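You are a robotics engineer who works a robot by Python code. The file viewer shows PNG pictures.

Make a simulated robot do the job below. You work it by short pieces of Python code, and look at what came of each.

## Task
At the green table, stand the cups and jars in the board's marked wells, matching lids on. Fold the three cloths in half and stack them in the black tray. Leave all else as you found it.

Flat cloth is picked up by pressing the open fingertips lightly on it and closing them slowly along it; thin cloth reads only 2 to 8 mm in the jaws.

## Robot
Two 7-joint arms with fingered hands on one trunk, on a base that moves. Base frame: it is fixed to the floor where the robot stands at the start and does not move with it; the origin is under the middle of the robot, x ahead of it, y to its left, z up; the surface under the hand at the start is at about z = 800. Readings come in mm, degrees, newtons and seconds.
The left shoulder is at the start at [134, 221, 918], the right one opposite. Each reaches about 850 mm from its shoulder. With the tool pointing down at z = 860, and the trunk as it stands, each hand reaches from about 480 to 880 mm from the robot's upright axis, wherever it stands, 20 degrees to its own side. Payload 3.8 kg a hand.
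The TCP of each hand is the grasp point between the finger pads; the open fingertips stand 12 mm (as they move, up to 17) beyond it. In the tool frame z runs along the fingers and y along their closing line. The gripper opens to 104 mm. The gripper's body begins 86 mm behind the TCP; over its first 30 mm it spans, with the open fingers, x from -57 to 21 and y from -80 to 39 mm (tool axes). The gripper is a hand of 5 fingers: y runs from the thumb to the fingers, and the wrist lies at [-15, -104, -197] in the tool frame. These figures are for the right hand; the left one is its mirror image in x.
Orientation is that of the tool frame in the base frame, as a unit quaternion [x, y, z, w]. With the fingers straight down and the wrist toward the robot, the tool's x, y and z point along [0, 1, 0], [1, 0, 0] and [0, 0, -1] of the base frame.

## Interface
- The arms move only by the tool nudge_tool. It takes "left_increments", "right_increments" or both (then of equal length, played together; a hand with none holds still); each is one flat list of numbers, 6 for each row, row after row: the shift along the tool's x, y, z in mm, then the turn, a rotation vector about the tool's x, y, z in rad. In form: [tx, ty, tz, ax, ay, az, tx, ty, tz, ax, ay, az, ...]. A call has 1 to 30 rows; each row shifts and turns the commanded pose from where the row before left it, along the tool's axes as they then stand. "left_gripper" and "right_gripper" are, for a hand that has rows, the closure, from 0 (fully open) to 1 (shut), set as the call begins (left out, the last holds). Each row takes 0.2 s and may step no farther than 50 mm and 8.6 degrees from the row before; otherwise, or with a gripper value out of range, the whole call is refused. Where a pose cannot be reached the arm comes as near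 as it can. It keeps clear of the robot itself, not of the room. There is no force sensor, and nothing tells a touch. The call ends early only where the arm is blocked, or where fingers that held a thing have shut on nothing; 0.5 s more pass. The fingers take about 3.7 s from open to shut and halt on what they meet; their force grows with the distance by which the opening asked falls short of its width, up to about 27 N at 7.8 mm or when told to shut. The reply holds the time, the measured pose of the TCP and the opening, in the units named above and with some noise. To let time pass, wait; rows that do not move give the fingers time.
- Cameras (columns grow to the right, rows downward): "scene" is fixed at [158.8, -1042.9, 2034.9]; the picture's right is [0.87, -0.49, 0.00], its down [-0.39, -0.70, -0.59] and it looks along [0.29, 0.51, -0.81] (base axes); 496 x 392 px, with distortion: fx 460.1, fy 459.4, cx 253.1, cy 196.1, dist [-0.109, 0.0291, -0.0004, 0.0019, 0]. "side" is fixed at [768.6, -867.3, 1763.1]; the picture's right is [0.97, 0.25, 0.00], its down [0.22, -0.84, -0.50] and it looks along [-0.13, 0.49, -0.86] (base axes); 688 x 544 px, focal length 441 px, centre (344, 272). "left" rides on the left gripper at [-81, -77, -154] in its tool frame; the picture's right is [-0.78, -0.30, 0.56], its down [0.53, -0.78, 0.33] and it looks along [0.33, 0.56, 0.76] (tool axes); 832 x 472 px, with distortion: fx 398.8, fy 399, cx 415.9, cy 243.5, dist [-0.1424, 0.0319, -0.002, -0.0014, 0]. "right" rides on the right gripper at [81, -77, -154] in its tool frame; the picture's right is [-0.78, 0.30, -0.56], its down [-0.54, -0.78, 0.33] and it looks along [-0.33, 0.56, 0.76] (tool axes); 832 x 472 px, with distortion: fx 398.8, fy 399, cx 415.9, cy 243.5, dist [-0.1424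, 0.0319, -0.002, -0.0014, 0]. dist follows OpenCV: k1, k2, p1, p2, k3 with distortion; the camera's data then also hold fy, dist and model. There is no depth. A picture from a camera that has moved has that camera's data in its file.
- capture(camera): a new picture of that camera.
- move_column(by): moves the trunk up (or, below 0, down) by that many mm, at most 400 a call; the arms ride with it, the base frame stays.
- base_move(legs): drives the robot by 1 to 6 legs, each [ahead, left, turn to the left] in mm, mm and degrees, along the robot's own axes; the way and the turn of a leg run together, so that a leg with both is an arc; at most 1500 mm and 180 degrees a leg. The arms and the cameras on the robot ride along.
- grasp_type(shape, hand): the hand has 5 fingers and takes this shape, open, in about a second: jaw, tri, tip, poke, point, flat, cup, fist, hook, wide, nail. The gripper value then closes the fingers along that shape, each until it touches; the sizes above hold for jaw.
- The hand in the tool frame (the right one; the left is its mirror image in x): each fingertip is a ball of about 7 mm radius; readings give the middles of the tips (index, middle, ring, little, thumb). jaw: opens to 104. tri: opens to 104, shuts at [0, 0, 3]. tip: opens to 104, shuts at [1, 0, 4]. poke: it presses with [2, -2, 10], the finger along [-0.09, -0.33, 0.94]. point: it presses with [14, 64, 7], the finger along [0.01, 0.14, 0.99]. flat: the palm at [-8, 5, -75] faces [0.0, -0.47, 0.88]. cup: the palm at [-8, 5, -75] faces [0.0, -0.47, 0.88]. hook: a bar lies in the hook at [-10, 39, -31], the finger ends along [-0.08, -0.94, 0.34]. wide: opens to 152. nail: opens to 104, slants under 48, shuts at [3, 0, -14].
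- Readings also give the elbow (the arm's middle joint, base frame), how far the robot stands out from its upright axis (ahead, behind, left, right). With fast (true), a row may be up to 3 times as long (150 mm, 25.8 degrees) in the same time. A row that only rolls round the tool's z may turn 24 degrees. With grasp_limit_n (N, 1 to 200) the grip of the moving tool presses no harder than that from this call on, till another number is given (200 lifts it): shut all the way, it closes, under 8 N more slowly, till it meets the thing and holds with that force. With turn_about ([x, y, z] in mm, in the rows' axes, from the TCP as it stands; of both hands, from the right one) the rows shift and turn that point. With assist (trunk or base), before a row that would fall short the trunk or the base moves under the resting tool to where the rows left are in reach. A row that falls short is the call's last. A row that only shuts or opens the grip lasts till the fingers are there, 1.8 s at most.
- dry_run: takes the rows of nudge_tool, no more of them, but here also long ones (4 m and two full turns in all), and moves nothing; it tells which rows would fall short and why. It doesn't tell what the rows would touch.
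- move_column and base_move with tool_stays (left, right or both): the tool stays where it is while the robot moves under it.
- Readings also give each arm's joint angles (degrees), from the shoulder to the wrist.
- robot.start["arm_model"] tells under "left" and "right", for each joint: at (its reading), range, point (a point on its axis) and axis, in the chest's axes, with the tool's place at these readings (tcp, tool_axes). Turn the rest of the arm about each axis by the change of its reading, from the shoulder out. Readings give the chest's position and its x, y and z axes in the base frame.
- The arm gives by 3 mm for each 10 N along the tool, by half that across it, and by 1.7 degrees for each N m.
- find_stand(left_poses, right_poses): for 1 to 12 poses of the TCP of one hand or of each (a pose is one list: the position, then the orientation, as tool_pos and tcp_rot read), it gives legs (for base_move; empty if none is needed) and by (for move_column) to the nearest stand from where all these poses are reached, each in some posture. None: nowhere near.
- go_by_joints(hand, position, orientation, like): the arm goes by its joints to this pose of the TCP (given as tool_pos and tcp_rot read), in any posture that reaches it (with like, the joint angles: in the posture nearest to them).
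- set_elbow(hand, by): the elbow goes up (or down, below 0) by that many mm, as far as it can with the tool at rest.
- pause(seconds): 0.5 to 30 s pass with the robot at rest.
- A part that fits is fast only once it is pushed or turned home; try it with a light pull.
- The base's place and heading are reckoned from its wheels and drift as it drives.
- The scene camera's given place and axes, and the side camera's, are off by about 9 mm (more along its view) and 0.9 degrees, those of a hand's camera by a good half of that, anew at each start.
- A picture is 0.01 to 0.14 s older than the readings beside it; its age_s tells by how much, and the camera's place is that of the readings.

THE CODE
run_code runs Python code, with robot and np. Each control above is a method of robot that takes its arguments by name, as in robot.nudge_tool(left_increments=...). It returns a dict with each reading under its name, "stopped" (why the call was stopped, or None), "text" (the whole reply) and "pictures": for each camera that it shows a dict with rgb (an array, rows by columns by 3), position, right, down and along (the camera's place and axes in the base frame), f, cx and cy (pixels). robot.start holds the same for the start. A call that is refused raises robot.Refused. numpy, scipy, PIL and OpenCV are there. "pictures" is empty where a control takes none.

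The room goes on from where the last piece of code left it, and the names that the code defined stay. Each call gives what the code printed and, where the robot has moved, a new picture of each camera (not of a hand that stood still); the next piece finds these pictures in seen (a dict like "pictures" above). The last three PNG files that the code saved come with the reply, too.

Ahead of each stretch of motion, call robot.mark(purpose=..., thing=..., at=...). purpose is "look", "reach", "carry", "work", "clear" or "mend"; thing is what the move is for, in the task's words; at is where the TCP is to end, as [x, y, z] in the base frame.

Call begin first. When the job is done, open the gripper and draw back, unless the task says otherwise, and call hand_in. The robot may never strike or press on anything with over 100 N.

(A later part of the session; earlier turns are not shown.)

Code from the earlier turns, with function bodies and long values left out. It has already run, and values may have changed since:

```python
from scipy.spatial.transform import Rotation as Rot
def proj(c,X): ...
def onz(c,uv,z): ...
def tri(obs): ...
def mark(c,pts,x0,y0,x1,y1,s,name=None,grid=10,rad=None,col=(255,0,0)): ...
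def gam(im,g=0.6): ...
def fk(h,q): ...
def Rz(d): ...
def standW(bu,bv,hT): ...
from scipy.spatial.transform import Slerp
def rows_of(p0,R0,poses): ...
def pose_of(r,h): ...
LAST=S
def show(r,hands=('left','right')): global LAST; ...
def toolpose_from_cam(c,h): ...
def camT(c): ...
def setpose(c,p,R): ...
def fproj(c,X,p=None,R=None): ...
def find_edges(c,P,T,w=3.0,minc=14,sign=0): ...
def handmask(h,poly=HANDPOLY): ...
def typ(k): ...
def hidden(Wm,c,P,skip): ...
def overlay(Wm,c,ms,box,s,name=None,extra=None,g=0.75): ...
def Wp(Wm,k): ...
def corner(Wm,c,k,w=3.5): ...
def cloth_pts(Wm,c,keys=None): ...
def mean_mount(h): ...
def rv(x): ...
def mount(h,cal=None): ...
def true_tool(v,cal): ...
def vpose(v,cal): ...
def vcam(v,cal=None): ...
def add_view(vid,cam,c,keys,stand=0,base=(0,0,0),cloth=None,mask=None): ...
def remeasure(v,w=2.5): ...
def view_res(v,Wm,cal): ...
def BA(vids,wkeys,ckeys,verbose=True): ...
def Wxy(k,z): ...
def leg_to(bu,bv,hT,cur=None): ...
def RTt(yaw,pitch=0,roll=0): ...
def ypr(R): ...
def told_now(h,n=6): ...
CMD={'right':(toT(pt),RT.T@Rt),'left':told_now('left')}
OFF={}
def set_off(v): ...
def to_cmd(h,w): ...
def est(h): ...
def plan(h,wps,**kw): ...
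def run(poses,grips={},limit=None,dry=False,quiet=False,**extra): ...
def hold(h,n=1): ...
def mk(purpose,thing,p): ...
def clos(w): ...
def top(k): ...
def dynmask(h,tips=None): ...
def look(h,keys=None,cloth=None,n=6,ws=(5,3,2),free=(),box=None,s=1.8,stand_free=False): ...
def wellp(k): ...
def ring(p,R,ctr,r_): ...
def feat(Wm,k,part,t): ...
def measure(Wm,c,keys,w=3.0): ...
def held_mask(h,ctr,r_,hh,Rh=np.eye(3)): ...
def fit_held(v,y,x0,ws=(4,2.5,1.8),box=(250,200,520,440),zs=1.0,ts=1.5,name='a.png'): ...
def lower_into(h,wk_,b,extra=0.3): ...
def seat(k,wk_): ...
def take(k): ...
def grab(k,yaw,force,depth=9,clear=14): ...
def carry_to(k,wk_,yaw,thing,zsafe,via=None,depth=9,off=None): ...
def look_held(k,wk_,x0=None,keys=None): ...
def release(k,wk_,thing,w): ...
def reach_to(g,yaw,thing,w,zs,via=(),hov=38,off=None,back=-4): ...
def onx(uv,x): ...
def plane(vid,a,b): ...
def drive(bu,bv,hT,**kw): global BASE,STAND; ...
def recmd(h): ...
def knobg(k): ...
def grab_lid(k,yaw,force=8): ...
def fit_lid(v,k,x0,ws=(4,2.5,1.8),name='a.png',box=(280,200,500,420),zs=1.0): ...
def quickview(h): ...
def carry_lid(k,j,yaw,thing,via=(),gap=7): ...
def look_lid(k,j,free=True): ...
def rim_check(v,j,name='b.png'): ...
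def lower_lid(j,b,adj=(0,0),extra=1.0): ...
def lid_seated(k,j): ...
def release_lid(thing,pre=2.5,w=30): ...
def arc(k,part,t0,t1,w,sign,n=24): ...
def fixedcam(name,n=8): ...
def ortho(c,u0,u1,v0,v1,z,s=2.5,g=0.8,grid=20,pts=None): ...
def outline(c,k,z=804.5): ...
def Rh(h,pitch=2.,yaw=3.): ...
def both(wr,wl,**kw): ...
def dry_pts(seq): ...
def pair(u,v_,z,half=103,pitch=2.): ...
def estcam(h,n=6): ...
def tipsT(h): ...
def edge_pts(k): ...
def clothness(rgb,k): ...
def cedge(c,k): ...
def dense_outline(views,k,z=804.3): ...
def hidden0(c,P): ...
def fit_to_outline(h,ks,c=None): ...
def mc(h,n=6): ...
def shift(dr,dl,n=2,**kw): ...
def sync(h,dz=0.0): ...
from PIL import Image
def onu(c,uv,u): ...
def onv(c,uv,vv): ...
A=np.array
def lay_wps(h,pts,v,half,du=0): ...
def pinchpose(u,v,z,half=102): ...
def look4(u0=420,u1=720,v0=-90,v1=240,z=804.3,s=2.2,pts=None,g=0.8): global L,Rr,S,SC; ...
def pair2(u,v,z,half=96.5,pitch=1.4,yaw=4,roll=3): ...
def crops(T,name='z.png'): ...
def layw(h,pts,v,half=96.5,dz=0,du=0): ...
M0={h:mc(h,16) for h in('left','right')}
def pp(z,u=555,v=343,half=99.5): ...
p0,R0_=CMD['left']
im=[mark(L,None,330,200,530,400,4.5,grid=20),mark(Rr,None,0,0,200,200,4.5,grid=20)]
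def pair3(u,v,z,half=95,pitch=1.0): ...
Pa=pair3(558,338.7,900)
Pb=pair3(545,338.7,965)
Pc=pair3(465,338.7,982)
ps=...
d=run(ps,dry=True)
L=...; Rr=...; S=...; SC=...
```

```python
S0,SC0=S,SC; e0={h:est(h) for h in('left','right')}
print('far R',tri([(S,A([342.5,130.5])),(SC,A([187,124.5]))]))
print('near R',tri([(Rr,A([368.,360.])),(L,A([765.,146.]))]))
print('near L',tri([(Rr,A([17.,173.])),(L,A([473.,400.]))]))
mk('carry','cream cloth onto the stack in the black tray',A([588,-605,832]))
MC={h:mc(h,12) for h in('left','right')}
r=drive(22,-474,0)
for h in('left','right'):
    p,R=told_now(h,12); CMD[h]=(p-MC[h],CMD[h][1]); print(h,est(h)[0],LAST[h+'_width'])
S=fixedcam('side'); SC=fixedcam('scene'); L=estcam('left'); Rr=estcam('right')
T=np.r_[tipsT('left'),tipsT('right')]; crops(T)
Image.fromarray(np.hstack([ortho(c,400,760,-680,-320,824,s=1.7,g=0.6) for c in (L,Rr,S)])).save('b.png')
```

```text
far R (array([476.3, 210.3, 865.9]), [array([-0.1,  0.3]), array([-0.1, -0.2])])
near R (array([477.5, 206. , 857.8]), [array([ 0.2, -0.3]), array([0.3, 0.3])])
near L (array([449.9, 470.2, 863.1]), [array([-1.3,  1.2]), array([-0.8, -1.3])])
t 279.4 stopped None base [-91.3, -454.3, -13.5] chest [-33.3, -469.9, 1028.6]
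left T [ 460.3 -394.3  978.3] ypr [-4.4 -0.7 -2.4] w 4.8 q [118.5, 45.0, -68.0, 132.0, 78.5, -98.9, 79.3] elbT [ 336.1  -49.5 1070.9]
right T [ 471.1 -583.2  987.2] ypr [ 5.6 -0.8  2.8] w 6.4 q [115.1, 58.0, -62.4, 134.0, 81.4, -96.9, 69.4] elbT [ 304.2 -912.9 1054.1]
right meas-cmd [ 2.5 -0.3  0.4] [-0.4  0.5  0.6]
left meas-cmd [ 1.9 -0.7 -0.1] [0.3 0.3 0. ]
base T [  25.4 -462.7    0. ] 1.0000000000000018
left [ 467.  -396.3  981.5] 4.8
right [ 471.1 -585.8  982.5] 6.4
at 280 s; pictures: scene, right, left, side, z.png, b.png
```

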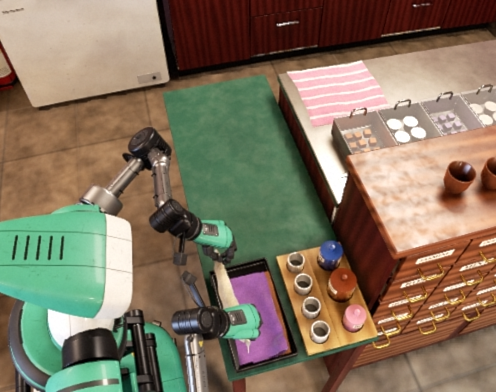

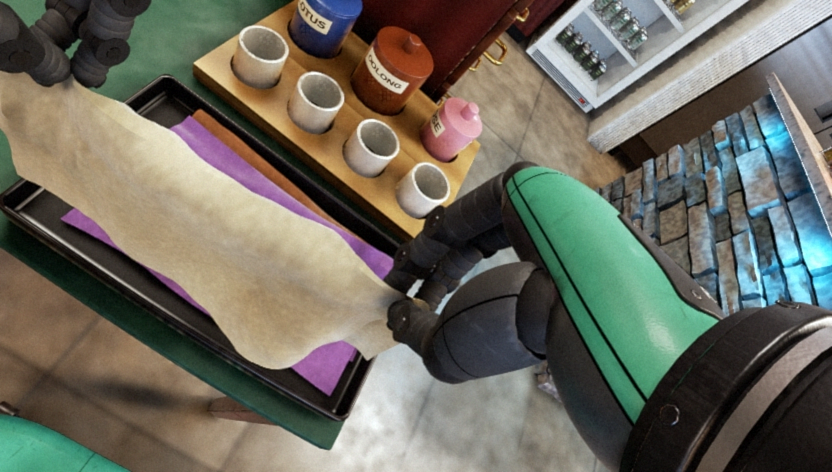

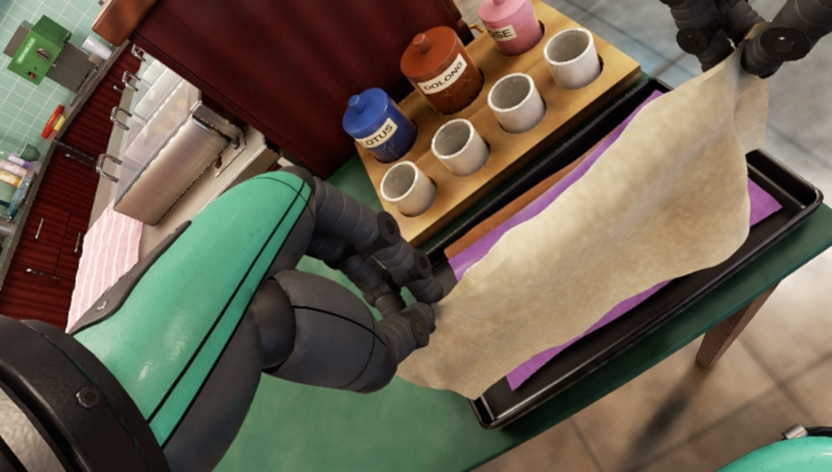

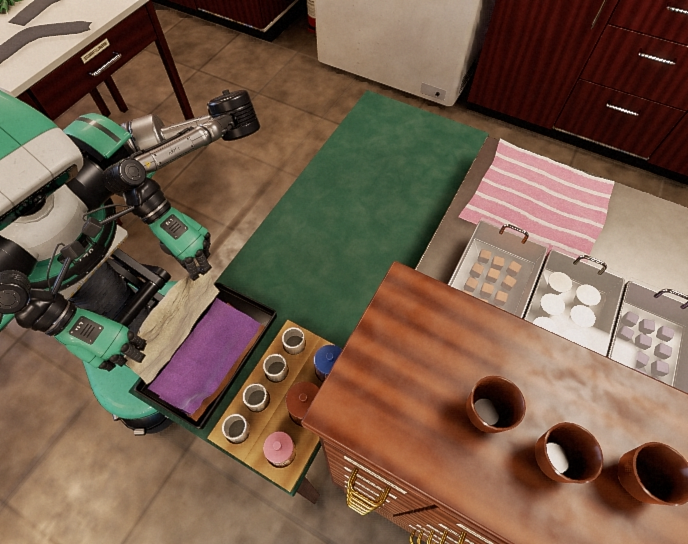

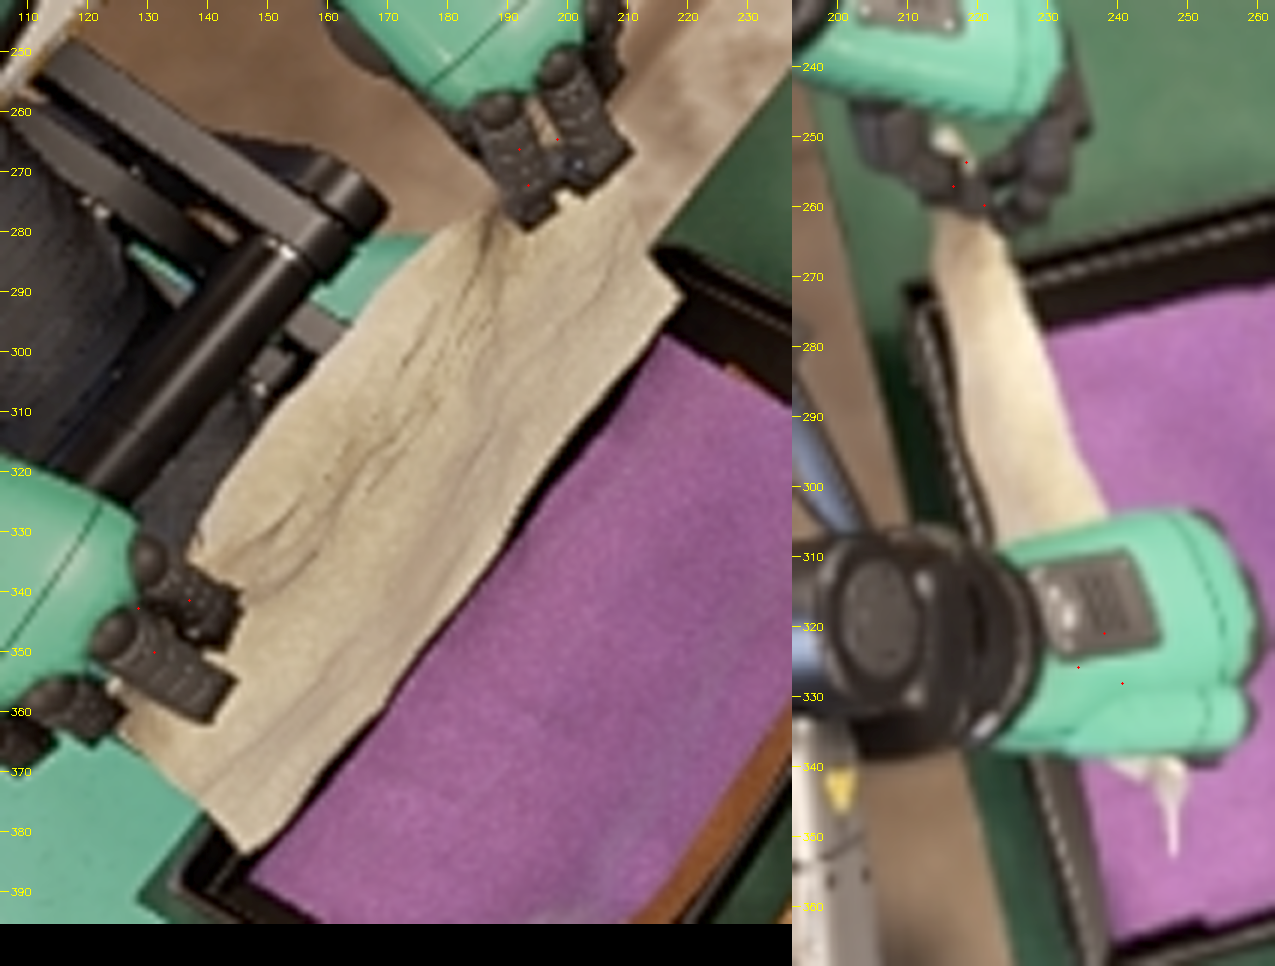

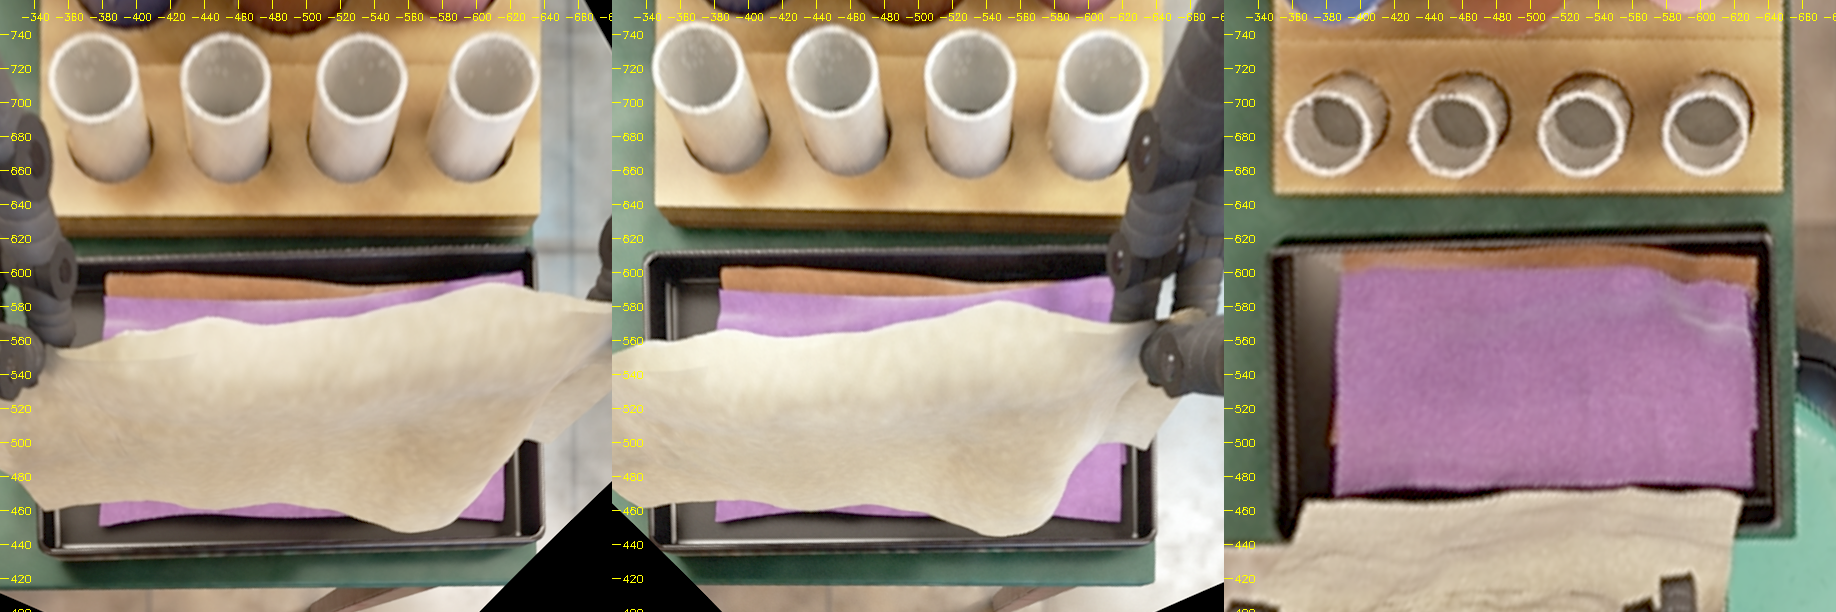

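```python
OFF['left']=(OFF['left'][0]+A([7,-5,0]),OFF['left'][1]); OFF['right']=(OFF['right'][0]+A([7,-5,0]),OFF['right'][1])
L=estcam('left'); Rr=estcam('right')
p1,R1=est('left'); p0,R0_=e0['left']; Bm=R1@R0_.T
S0s=setpose(dict(S0),p1+Bm@(S0['position']-p0),Bm@S0['R'])
print('farL',tri([(S0s,A([379.5,86.])),(S,A([219.5,290.5]))]))
print('farR',tri([(S,A([146,384.])),(SC,A([248,353.]))]))
print('R corner hand cams',tri([(Rr,A([368.,360.])),(L,A([765.,146.]))]),tri([(S,A([146,384.])),(SC,A([248,353.])),(Rr,A([368.,360.])),(L,A([765.,146.]))]))
print('near L',tri([(Rr,A([17.,173.])),(L,A([473.,400.]))]))
print('flute',tri([(Rr,A([275.,369.])),(L,A([735.,252.])),(SC,A([226,335.]))]))
print(tipsT('left'),tipsT('right'))
for nm,a,b in(('purple NL',[60,218],[514,391]),('purple NR',[330,395],[781,208])): print(nm,tri([(Rr,A(a,float)),(L,A(b,float))]))
print('purple NL/NR fixed',onz(S,A([[216,297.],[147,388]]),809))
print('purple crease R',tri([(S,proj(S,A([[589,-626,816.]]))[0]),(SC,proj(SC,A([[600,-622,816.]]))[0])]))
```

```text
farL (array([ 477.6, -374.2,  847.7]), [array([-0.1, -0.1]), array([0.2, 0.1])])
farR (array([ 491. , -625.5,  872.1]), [array([ 0.1, -0.6]), array([0.3, 0.4])])
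R corner hand cams (array([ 491. , -627.7,  859.4]), [array([ 0.2, -0.4]), array([0.4, 0.3])]) (array([ 489.1, -624.6,  866.8]), [array([ 0.8, -0.7]), array([-0.5,  0.9]), array([ 0.1, -1.6]), array([ 0.7, -1.5])])
near L (array([ 457.4, -366. ,  865.4]), [array([-1.2,  1.2]), array([-0.7, -1.2])])
flute (array([ 446.9, -564.5,  865.1]), [array([-6.7, -2.6]), array([ 3.2, -5.2]), array([-0. ,  0.6])])
[[ 481.6 -411.   979.1]
 [ 478.9 -392.   979.4]
 [ 472.  -402.4  982. ]] [[ 486.1 -581.5  980.3]
 [ 487.8 -599.5  979.1]
 [ 474.8 -591.3  981.3]]
purple NL (array([ 460.1, -382.8,  816.7]), [array([-2.,  2.]), array([-1.2, -2.1])])
purple NR (array([ 466.6, -631.6,  798.4]), [array([-0.1,  0.1]), array([-0.1, -0.1])])
purple NL/NR fixed [[ 460.1 -380.9  809. ]
 [ 466.1 -630.6  809. ]]
purple crease R (array([ 596.8, -626.9,  835.1]), [array([-0. ,  0.3]), array([-0.1, -0.2])])
at 280 s; pictures: none, as the robot has not moved
```

```python
vl,vr=-511+95.5,-511-95.5
WL=[(457,970,1),(456,946,1),(486,934,-2),(522,910,-6),(558,880,-10),(586,847,-13)]
WR=[(457,958,1),(456,929,1),(483,918,-2),(515,898,-7),(546,876,-12),(571,853,-17)]
wl=[(A([u,vl,z],float),RTt(-6,p,-2.5),10) for u,z,p in WL]; wr=[(A([u,vr,z],float),RTt(4,p,3),10) for u,z,p in WR]
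# same waypoint timing for both hands
def both_sync(wr,wl,vmax=13,acc=5,vend=4):
    P={h:[CMD[h]]+[to_cmd(h,w)[:2] for w in ws] for h,ws in(('right',wr),('left',wl))}
    M=(A([p for p,_ in P['right']])+A([p for p,_ in P['left']]))/2
    s=np.r_[0,np.cumsum(np.linalg.norm(np.diff(M,axis=0),axis=1))]; Lt=s[-1]
    ss=np.linspace(0,Lt,1001); mid=(ss[1:]+ss[:-1])/2; v=np.minimum(vmax,np.minimum(np.sqrt(2*acc*mid+9),np.sqrt(2*vend*(Lt-mid)+4)))
    tt=np.r_[0,np.cumsum(np.diff(ss)/v)]; n=int(np.ceil(tt[-1])); sn=np.interp(np.linspace(0,tt[-1],n+1)[1:],tt,ss)
    out={}
    for h in P:
        X_=A([p for p,_ in P[h]]); sl=Slerp(s,Rot.from_matrix(A([R for _,R in P[h]])))
        out[h]=[(A([np.interp(x,s,X_[:,j]) for j in range(3)]),sl(min(x,Lt)).as_matrix()) for x in sn]
    return out
ps=both_sync(wr,wl)
d=run(ps,dry=True)
if 'every row' in d['text']:
    r=run(ps); look4(400,700,-680,-320,818,g=0.9)
```

```text
18 rows; [('every row is in reach', '')]
t 283.8 stopped None base [-91.2, -454.0, -13.4] chest [-33.2, -468.2, 1029.4]
right T [ 563.2 -597.6  857.7] ypr [ 4.4 17.1  2.9] w 6.0 q [101.8, 50.9, -73.6, 110.1, 75.8, -88.9, 55.2] elbT [ 335.9 -887.4 1005. ]
left T [ 571.5 -406.3  843.1] ypr [-5.7 13.4 -2.3] w 4.7 q [104.9, 36.1, -80.3, 105.5, 70.0, -85.5, 62.9] elbT [ 369.7  -87.2 1010.8]
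   right rows 18 meas-cmd [0.2 1.  0.4] [-0.3  0.4  0.8] w 6.0
   left rows 18 meas-cmd [-0.4  1.8 -0.8] [ 0.5  0.3 -0.1] w 4.7
at 284 s; pictures: scene, right, left, side, c.png
```

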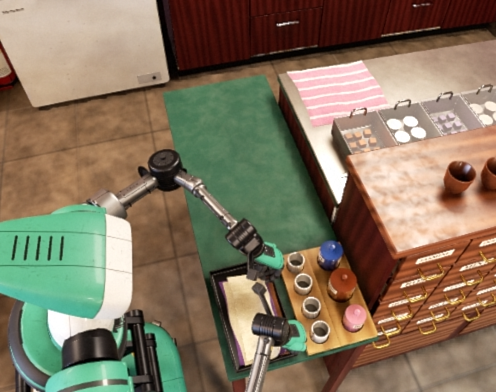

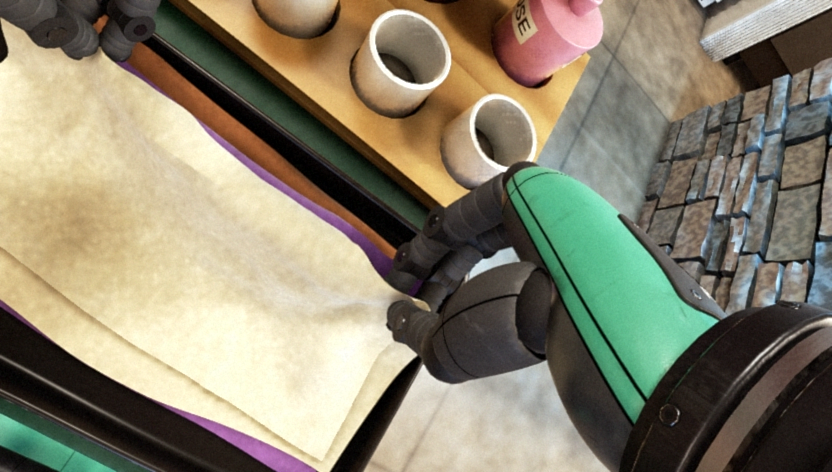

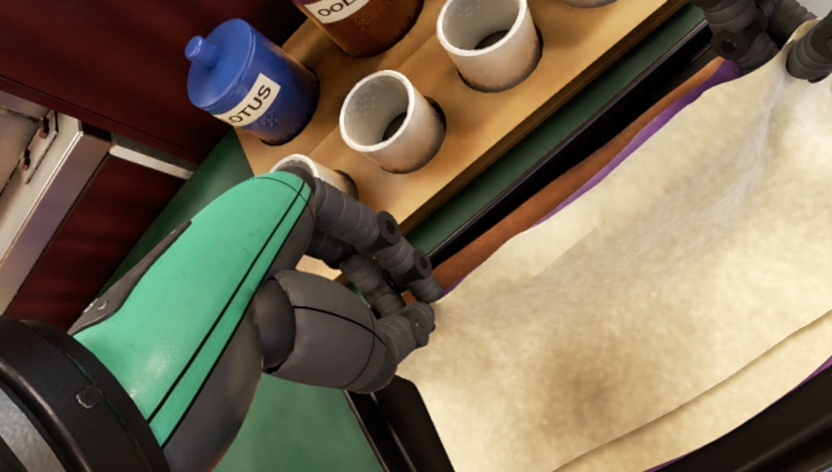

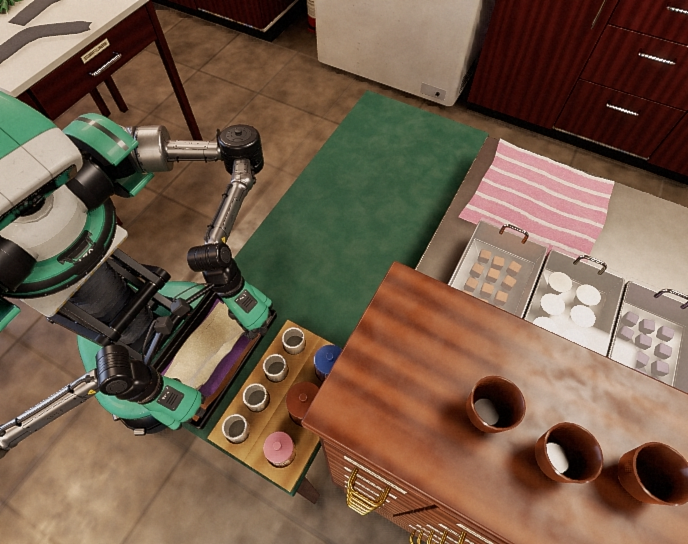

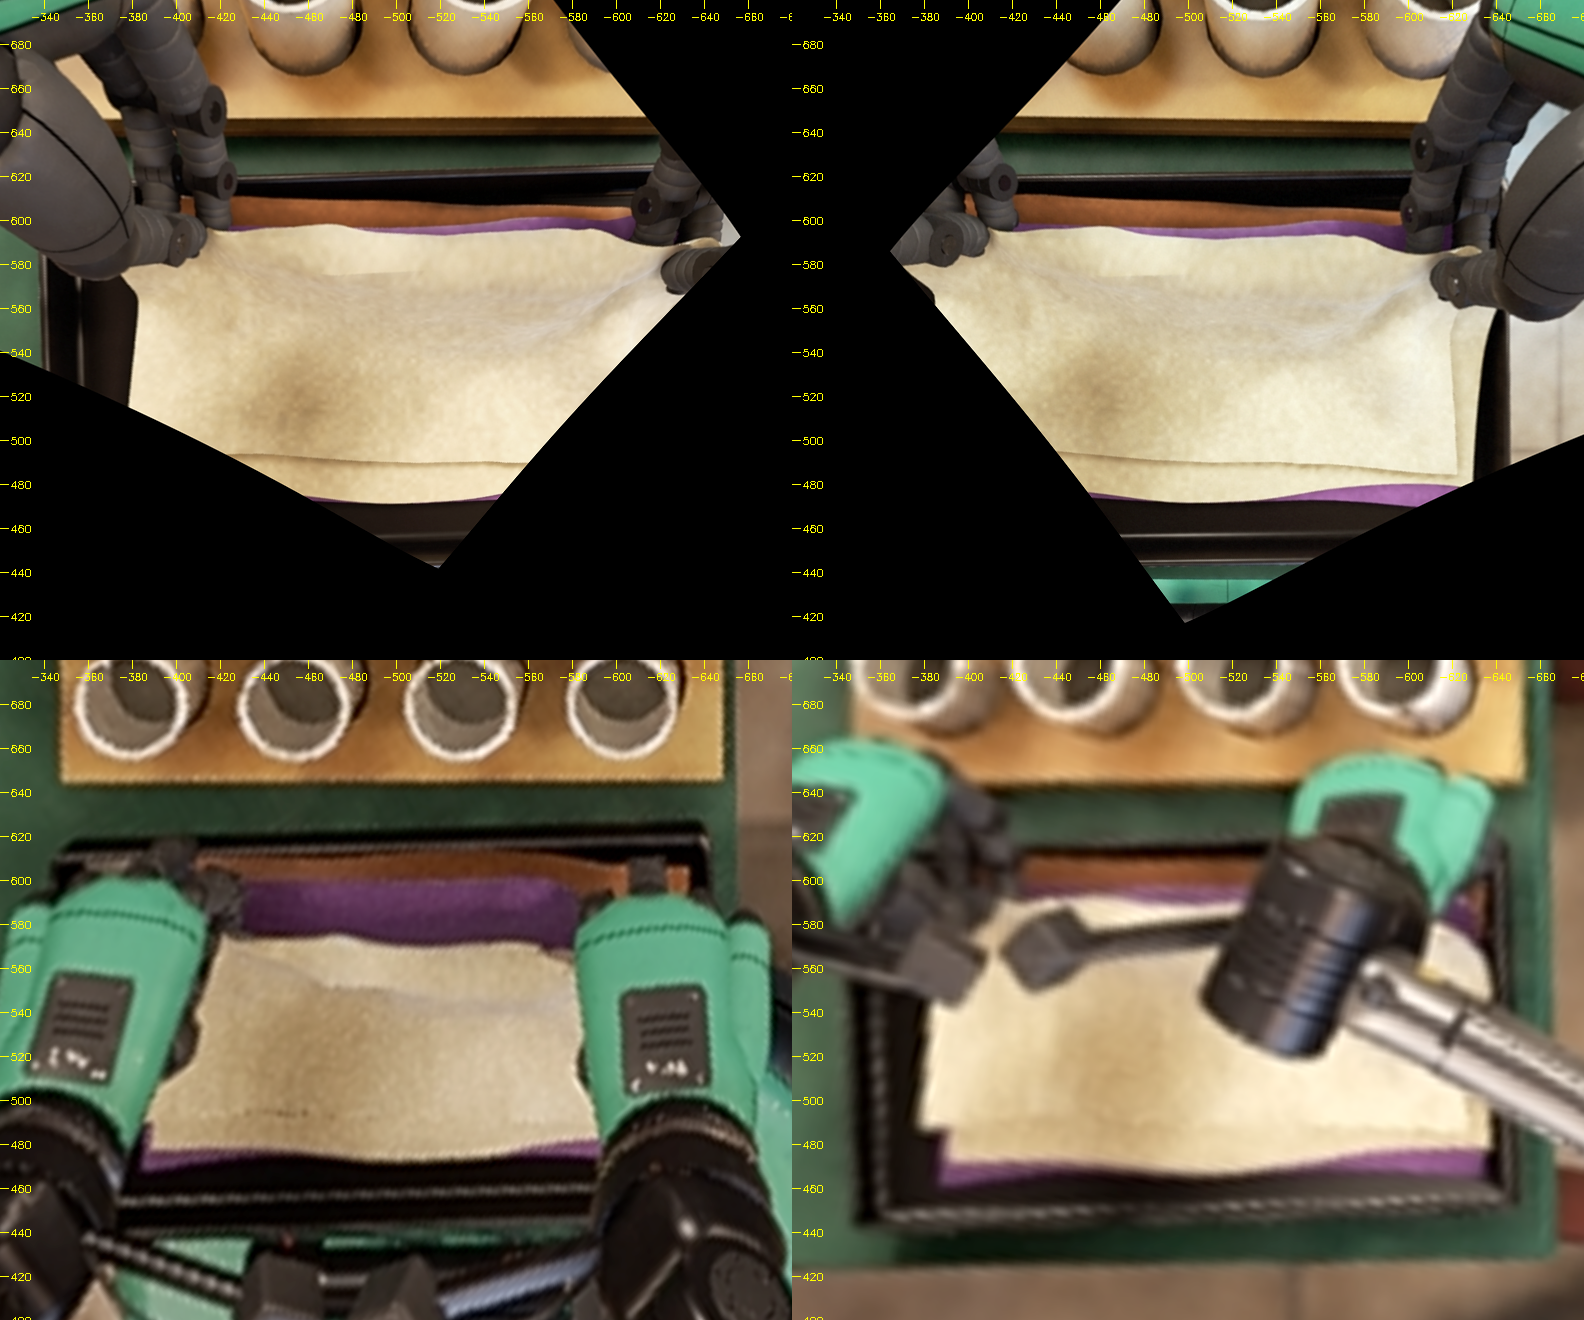

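```python
Q=pair3(580,-511,900,half=101,pitch=-3)
mk('clear','cream cloth on the stack',Q['right'][0])
er,el=est('right'),est('left')
ps=both([(er[0]+[12,0,16],er[1],10),Q['right']],[(el[0]+[3,0,22],el[1],12),Q['left']],vmax=14,acc=5,vend=6)
ps={h:hold(h,4)+ps[h] for h in ps}
r=run(ps,grips={'right':clos(28),'left':clos(26)},limit=200)
look4(400,700,-680,-320,822,g=0.9)
```

```text
t 287.0 stopped None base [-91.2, -454.0, -13.4] chest [-33.2, -468.1, 1029.3]
right T [ 572.7 -603.2  905.2] ypr [4.2 3.  2.5] w 29.3 q [103.9, 55.8, -70.2, 118.7, 68.4, -85.8, 58.2] elbT [ 317.7 -905.2 1015.9]
left T [ 566.1 -400.8  895.9] ypr [-5.7  3.5 -2.4] w 23.6 q [109.3, 40.4, -78.1, 114.1, 66.6, -86.0, 66.8] elbT [ 357.7  -68.7 1031.2]
   right rows 10 meas-cmd [0.7 0.9 0.4] [-0.7  0.3  0.5] w 29.3
   left rows 10 meas-cmd [ 0.1  1.8 -0.5] [ 0.4  0.4 -0. ] w 23.6
at 287 s; pictures: scene, right, left, side, c.png
```

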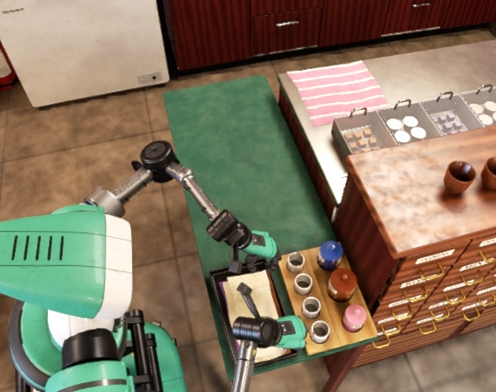

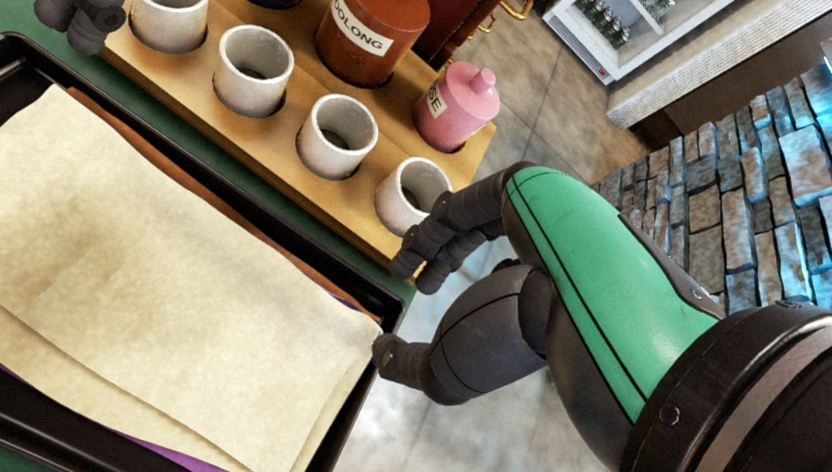

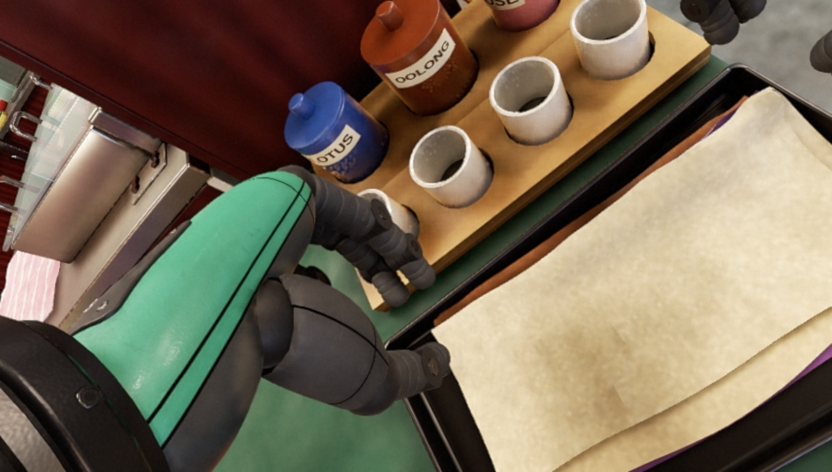

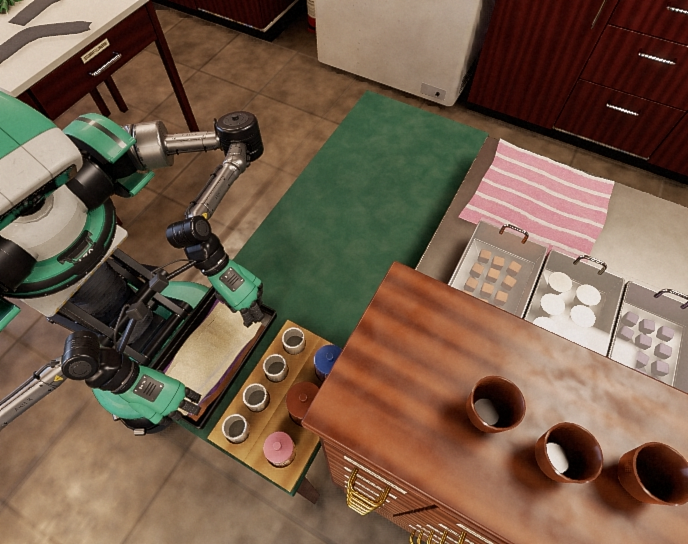

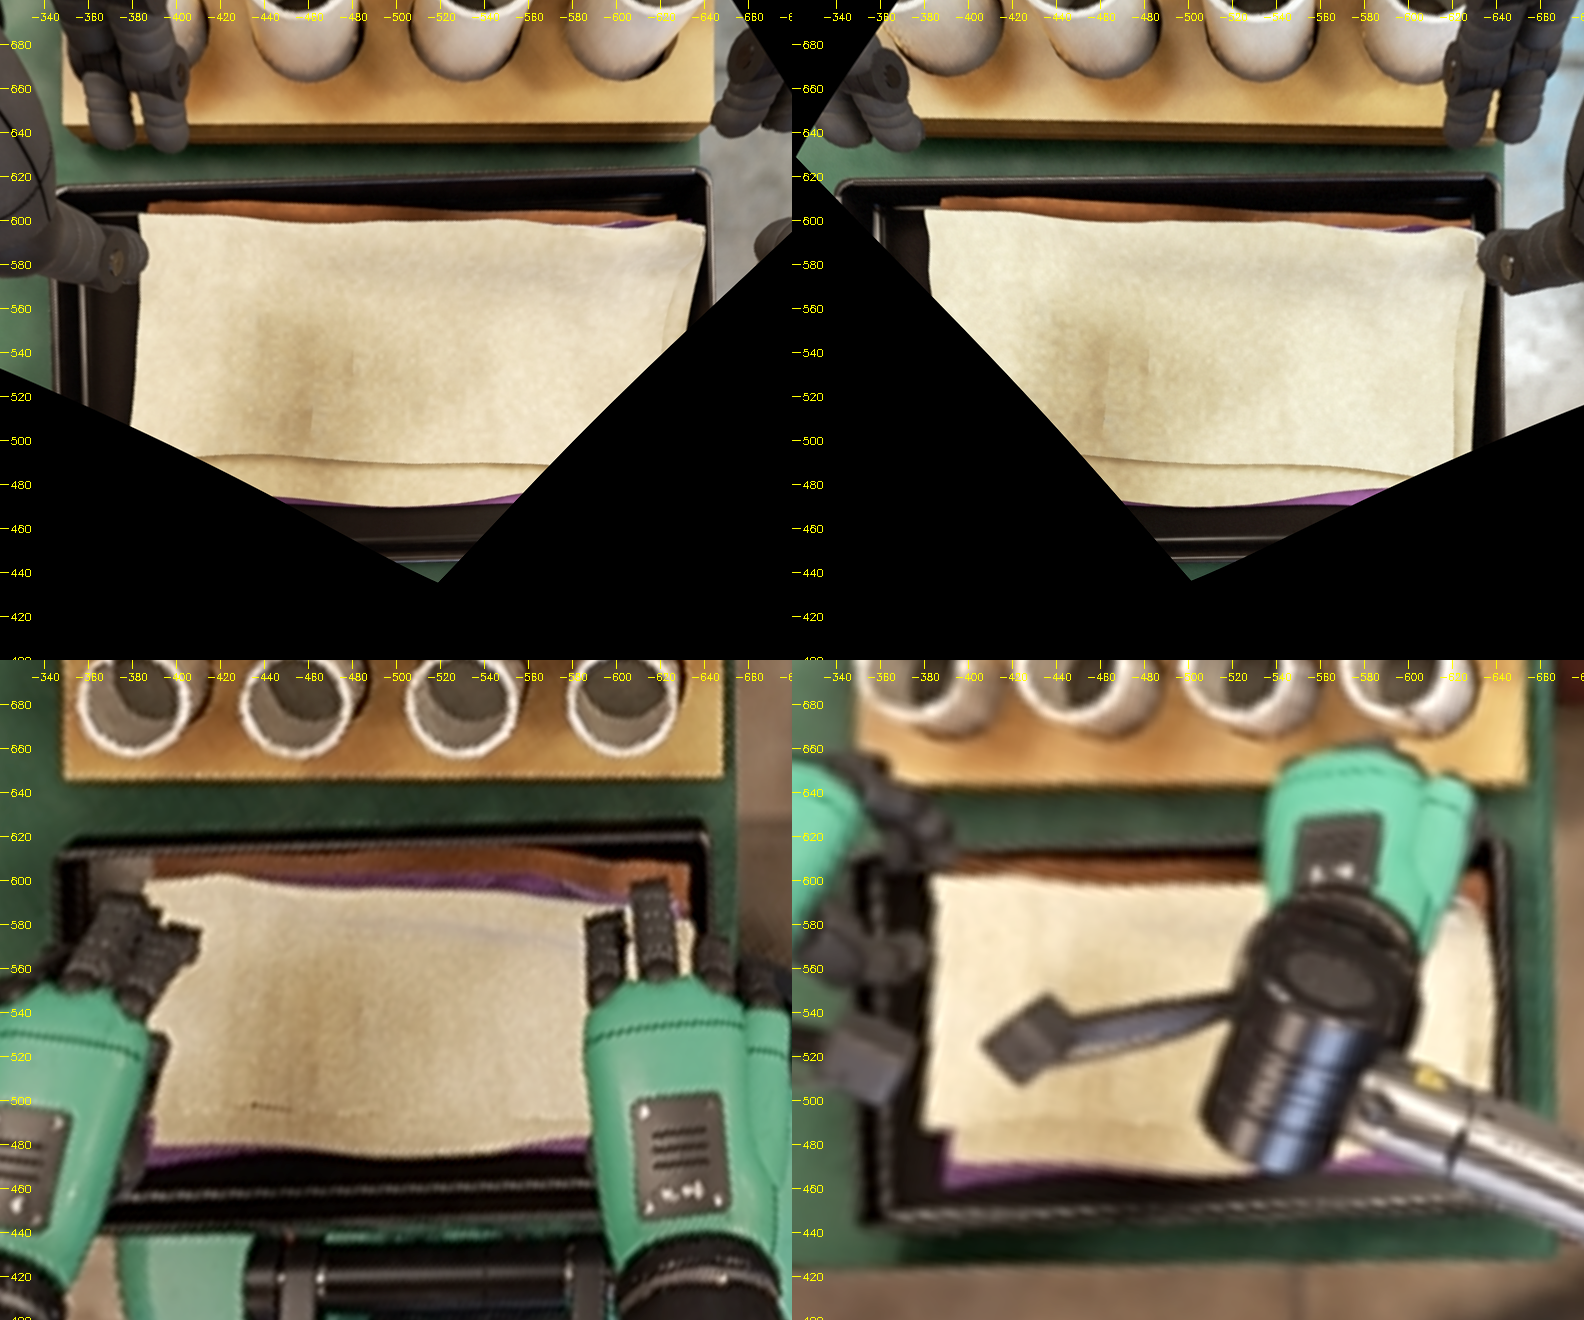

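```python
S=fixedcam('side',16); SC=fixedcam('scene',16); L=estcam('left',10); Rr=estcam('right',10)
im=[mark(Rr,None,270,270,430,430,5,grid=20),mark(L,None,672,50,832,210,5,grid=20)]
Image.fromarray(gam(np.hstack(im),0.9)).save('a.png')
im=[mark(SC,None,235,325,305,380,13),mark(S,None,150,375,220,430,13)]
Image.fromarray(gam(np.hstack(im),0.8)).save('b.png')
print('cream R',tri([(Rr,A([376.,322.])),(L,A([770.,88.]))])); print('cream L',tri([(Rr,A([54.,85.])),(L,A([431.,331.]))])); print('orange L',tri([(Rr,A([72.,88.])),(L,A([433.,321.]))]))
```

```text
cream R (array([ 582.5, -615.4,  857.6]), [array([-0.3,  0.5]), array([-0.5, -0.5])])
cream L (array([ 600.7, -385.1,  827.2]), [array([-0.9,  1.1]), array([-0.7, -1. ])])
orange L (array([ 610.5, -385.5,  816.1]), [array([-0.8,  1. ]), array([-0.7, -0.9])])
at 287 s; pictures: a.png, b.png
```

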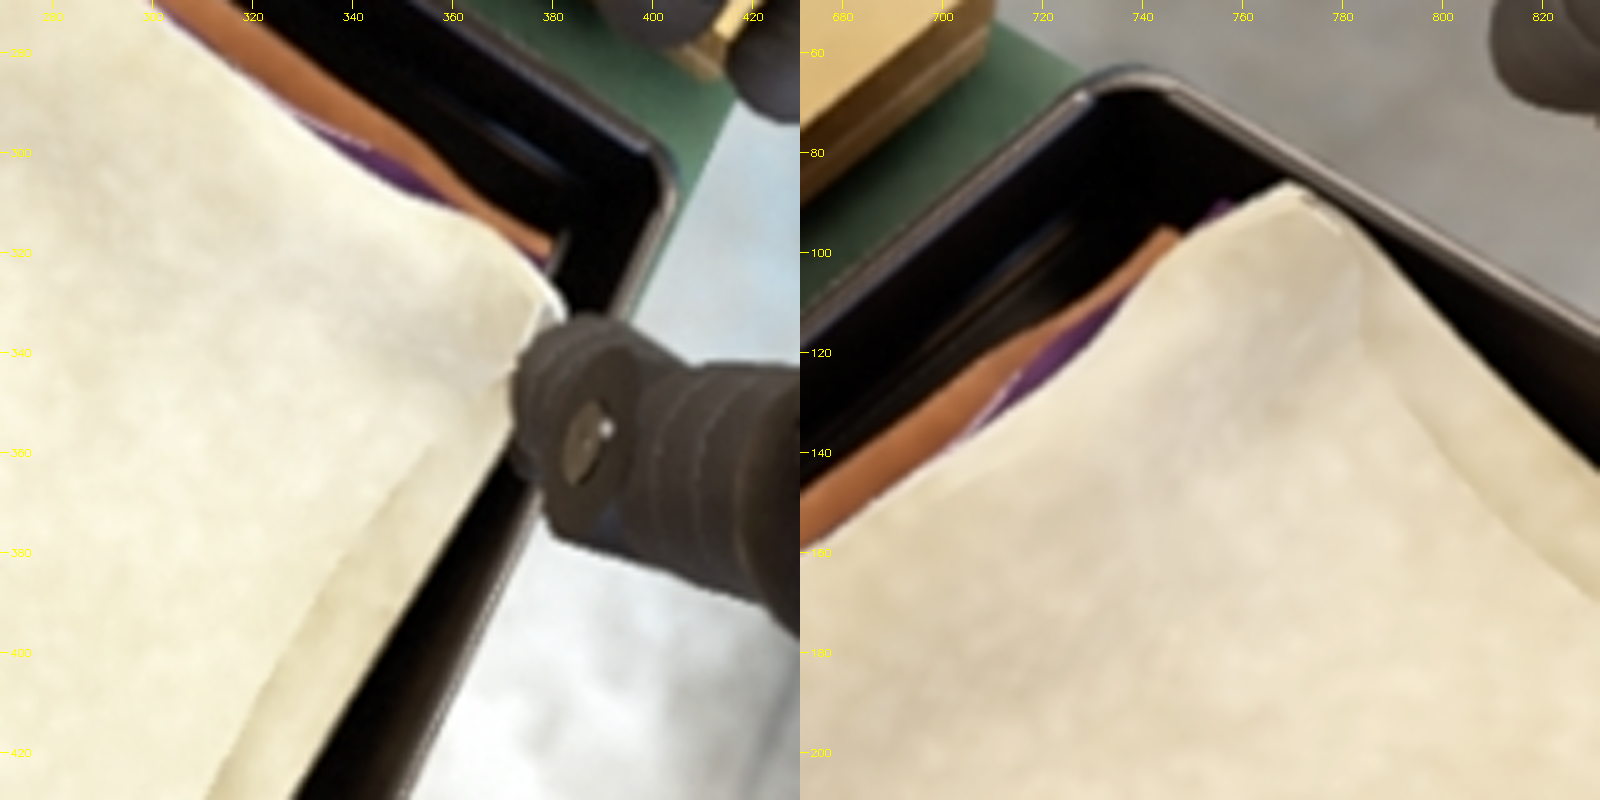

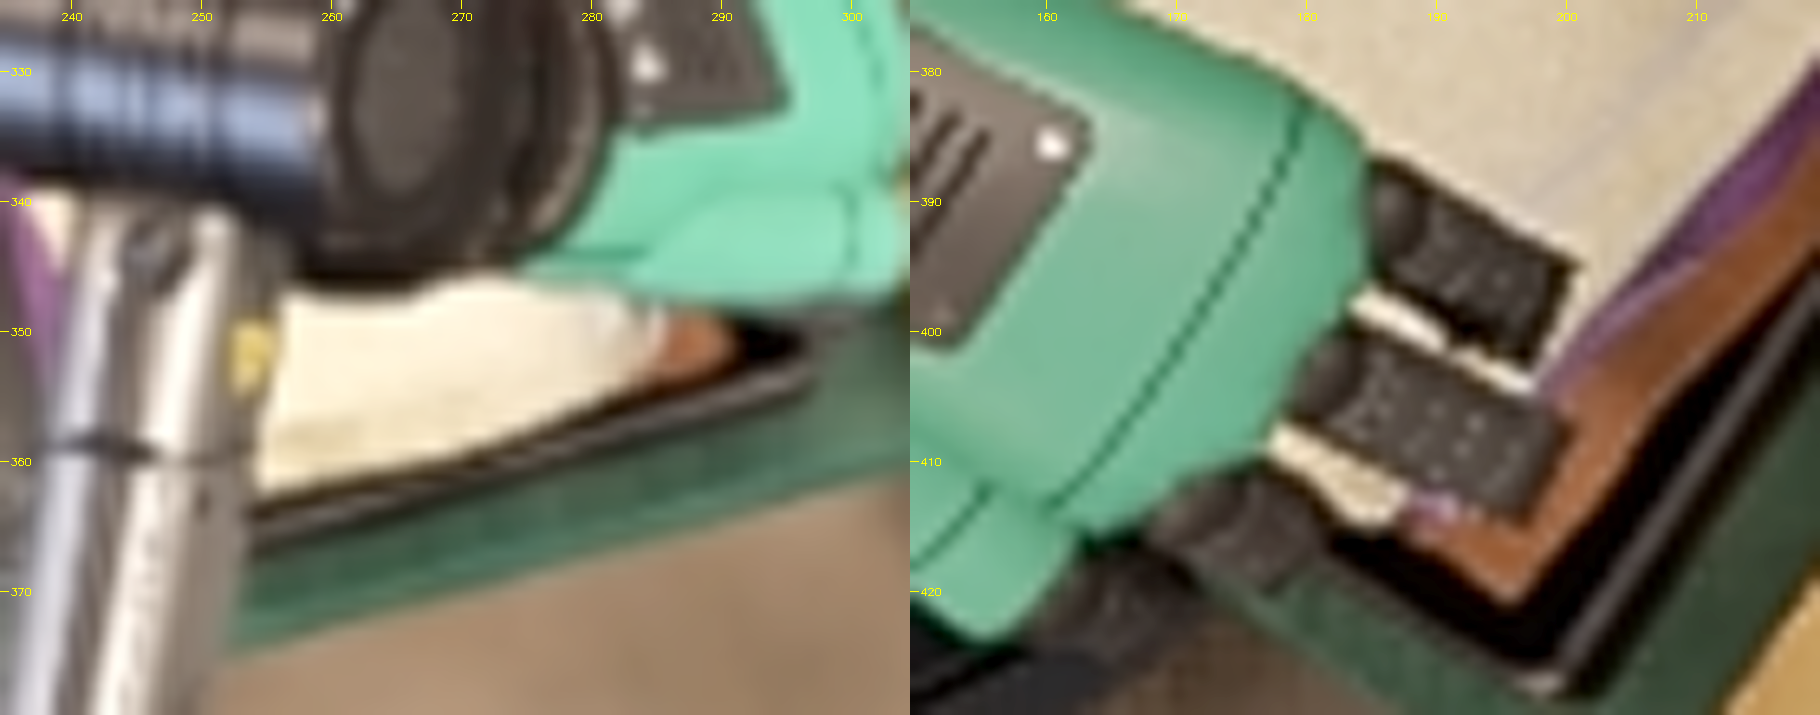

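```python
mk('work','stack of cloths: smooth the raised corner flat',A([572,-610,836]))
m=mc('right',12)
Rs=RTt(4,-12,2)
ps={'right':plan('right',[(A([549,-610,872.]),Rs,14),(A([556,-610,853.]),Rs,6),(A([572,-610,836.5]),Rs)],vmax=12,acc=5,vend=2)}
d=run(ps,dry=True)
if 'every row' in d['text']:
    r=run(ps); print('give',mc('right',16)-m); print(tipsT('right')); look4(400,700,-680,-320,820,g=0.9,pts=tipsT('right'))
```

```text
10 rows; [('every row is in reach', '')]
t 289.2 stopped None base [-91.2, -454.0, -13.4] chest [-32.5, -468.5, 1028.1]
right T [ 564.3 -601.5  840.3] ypr [ 4.1 12.3  1.6] w 29.3 q [100.3, 53.6, -75.1, 115.0, 69.8, -85.2, 57.4] elbT [ 326. -897.  999.]
   right rows 10 meas-cmd [ 0.3  0.7 -0.5] [-0.6  0.6  0.4] w 29.3
give [-0.6 -0.3 -0.7]
[[ 590.9 -600.7  828.6]
 [ 593.5 -617.4  827.7]
 [ 549.5 -611.   837.9]]
at 289 s; pictures: scene, right, side, c.png
```

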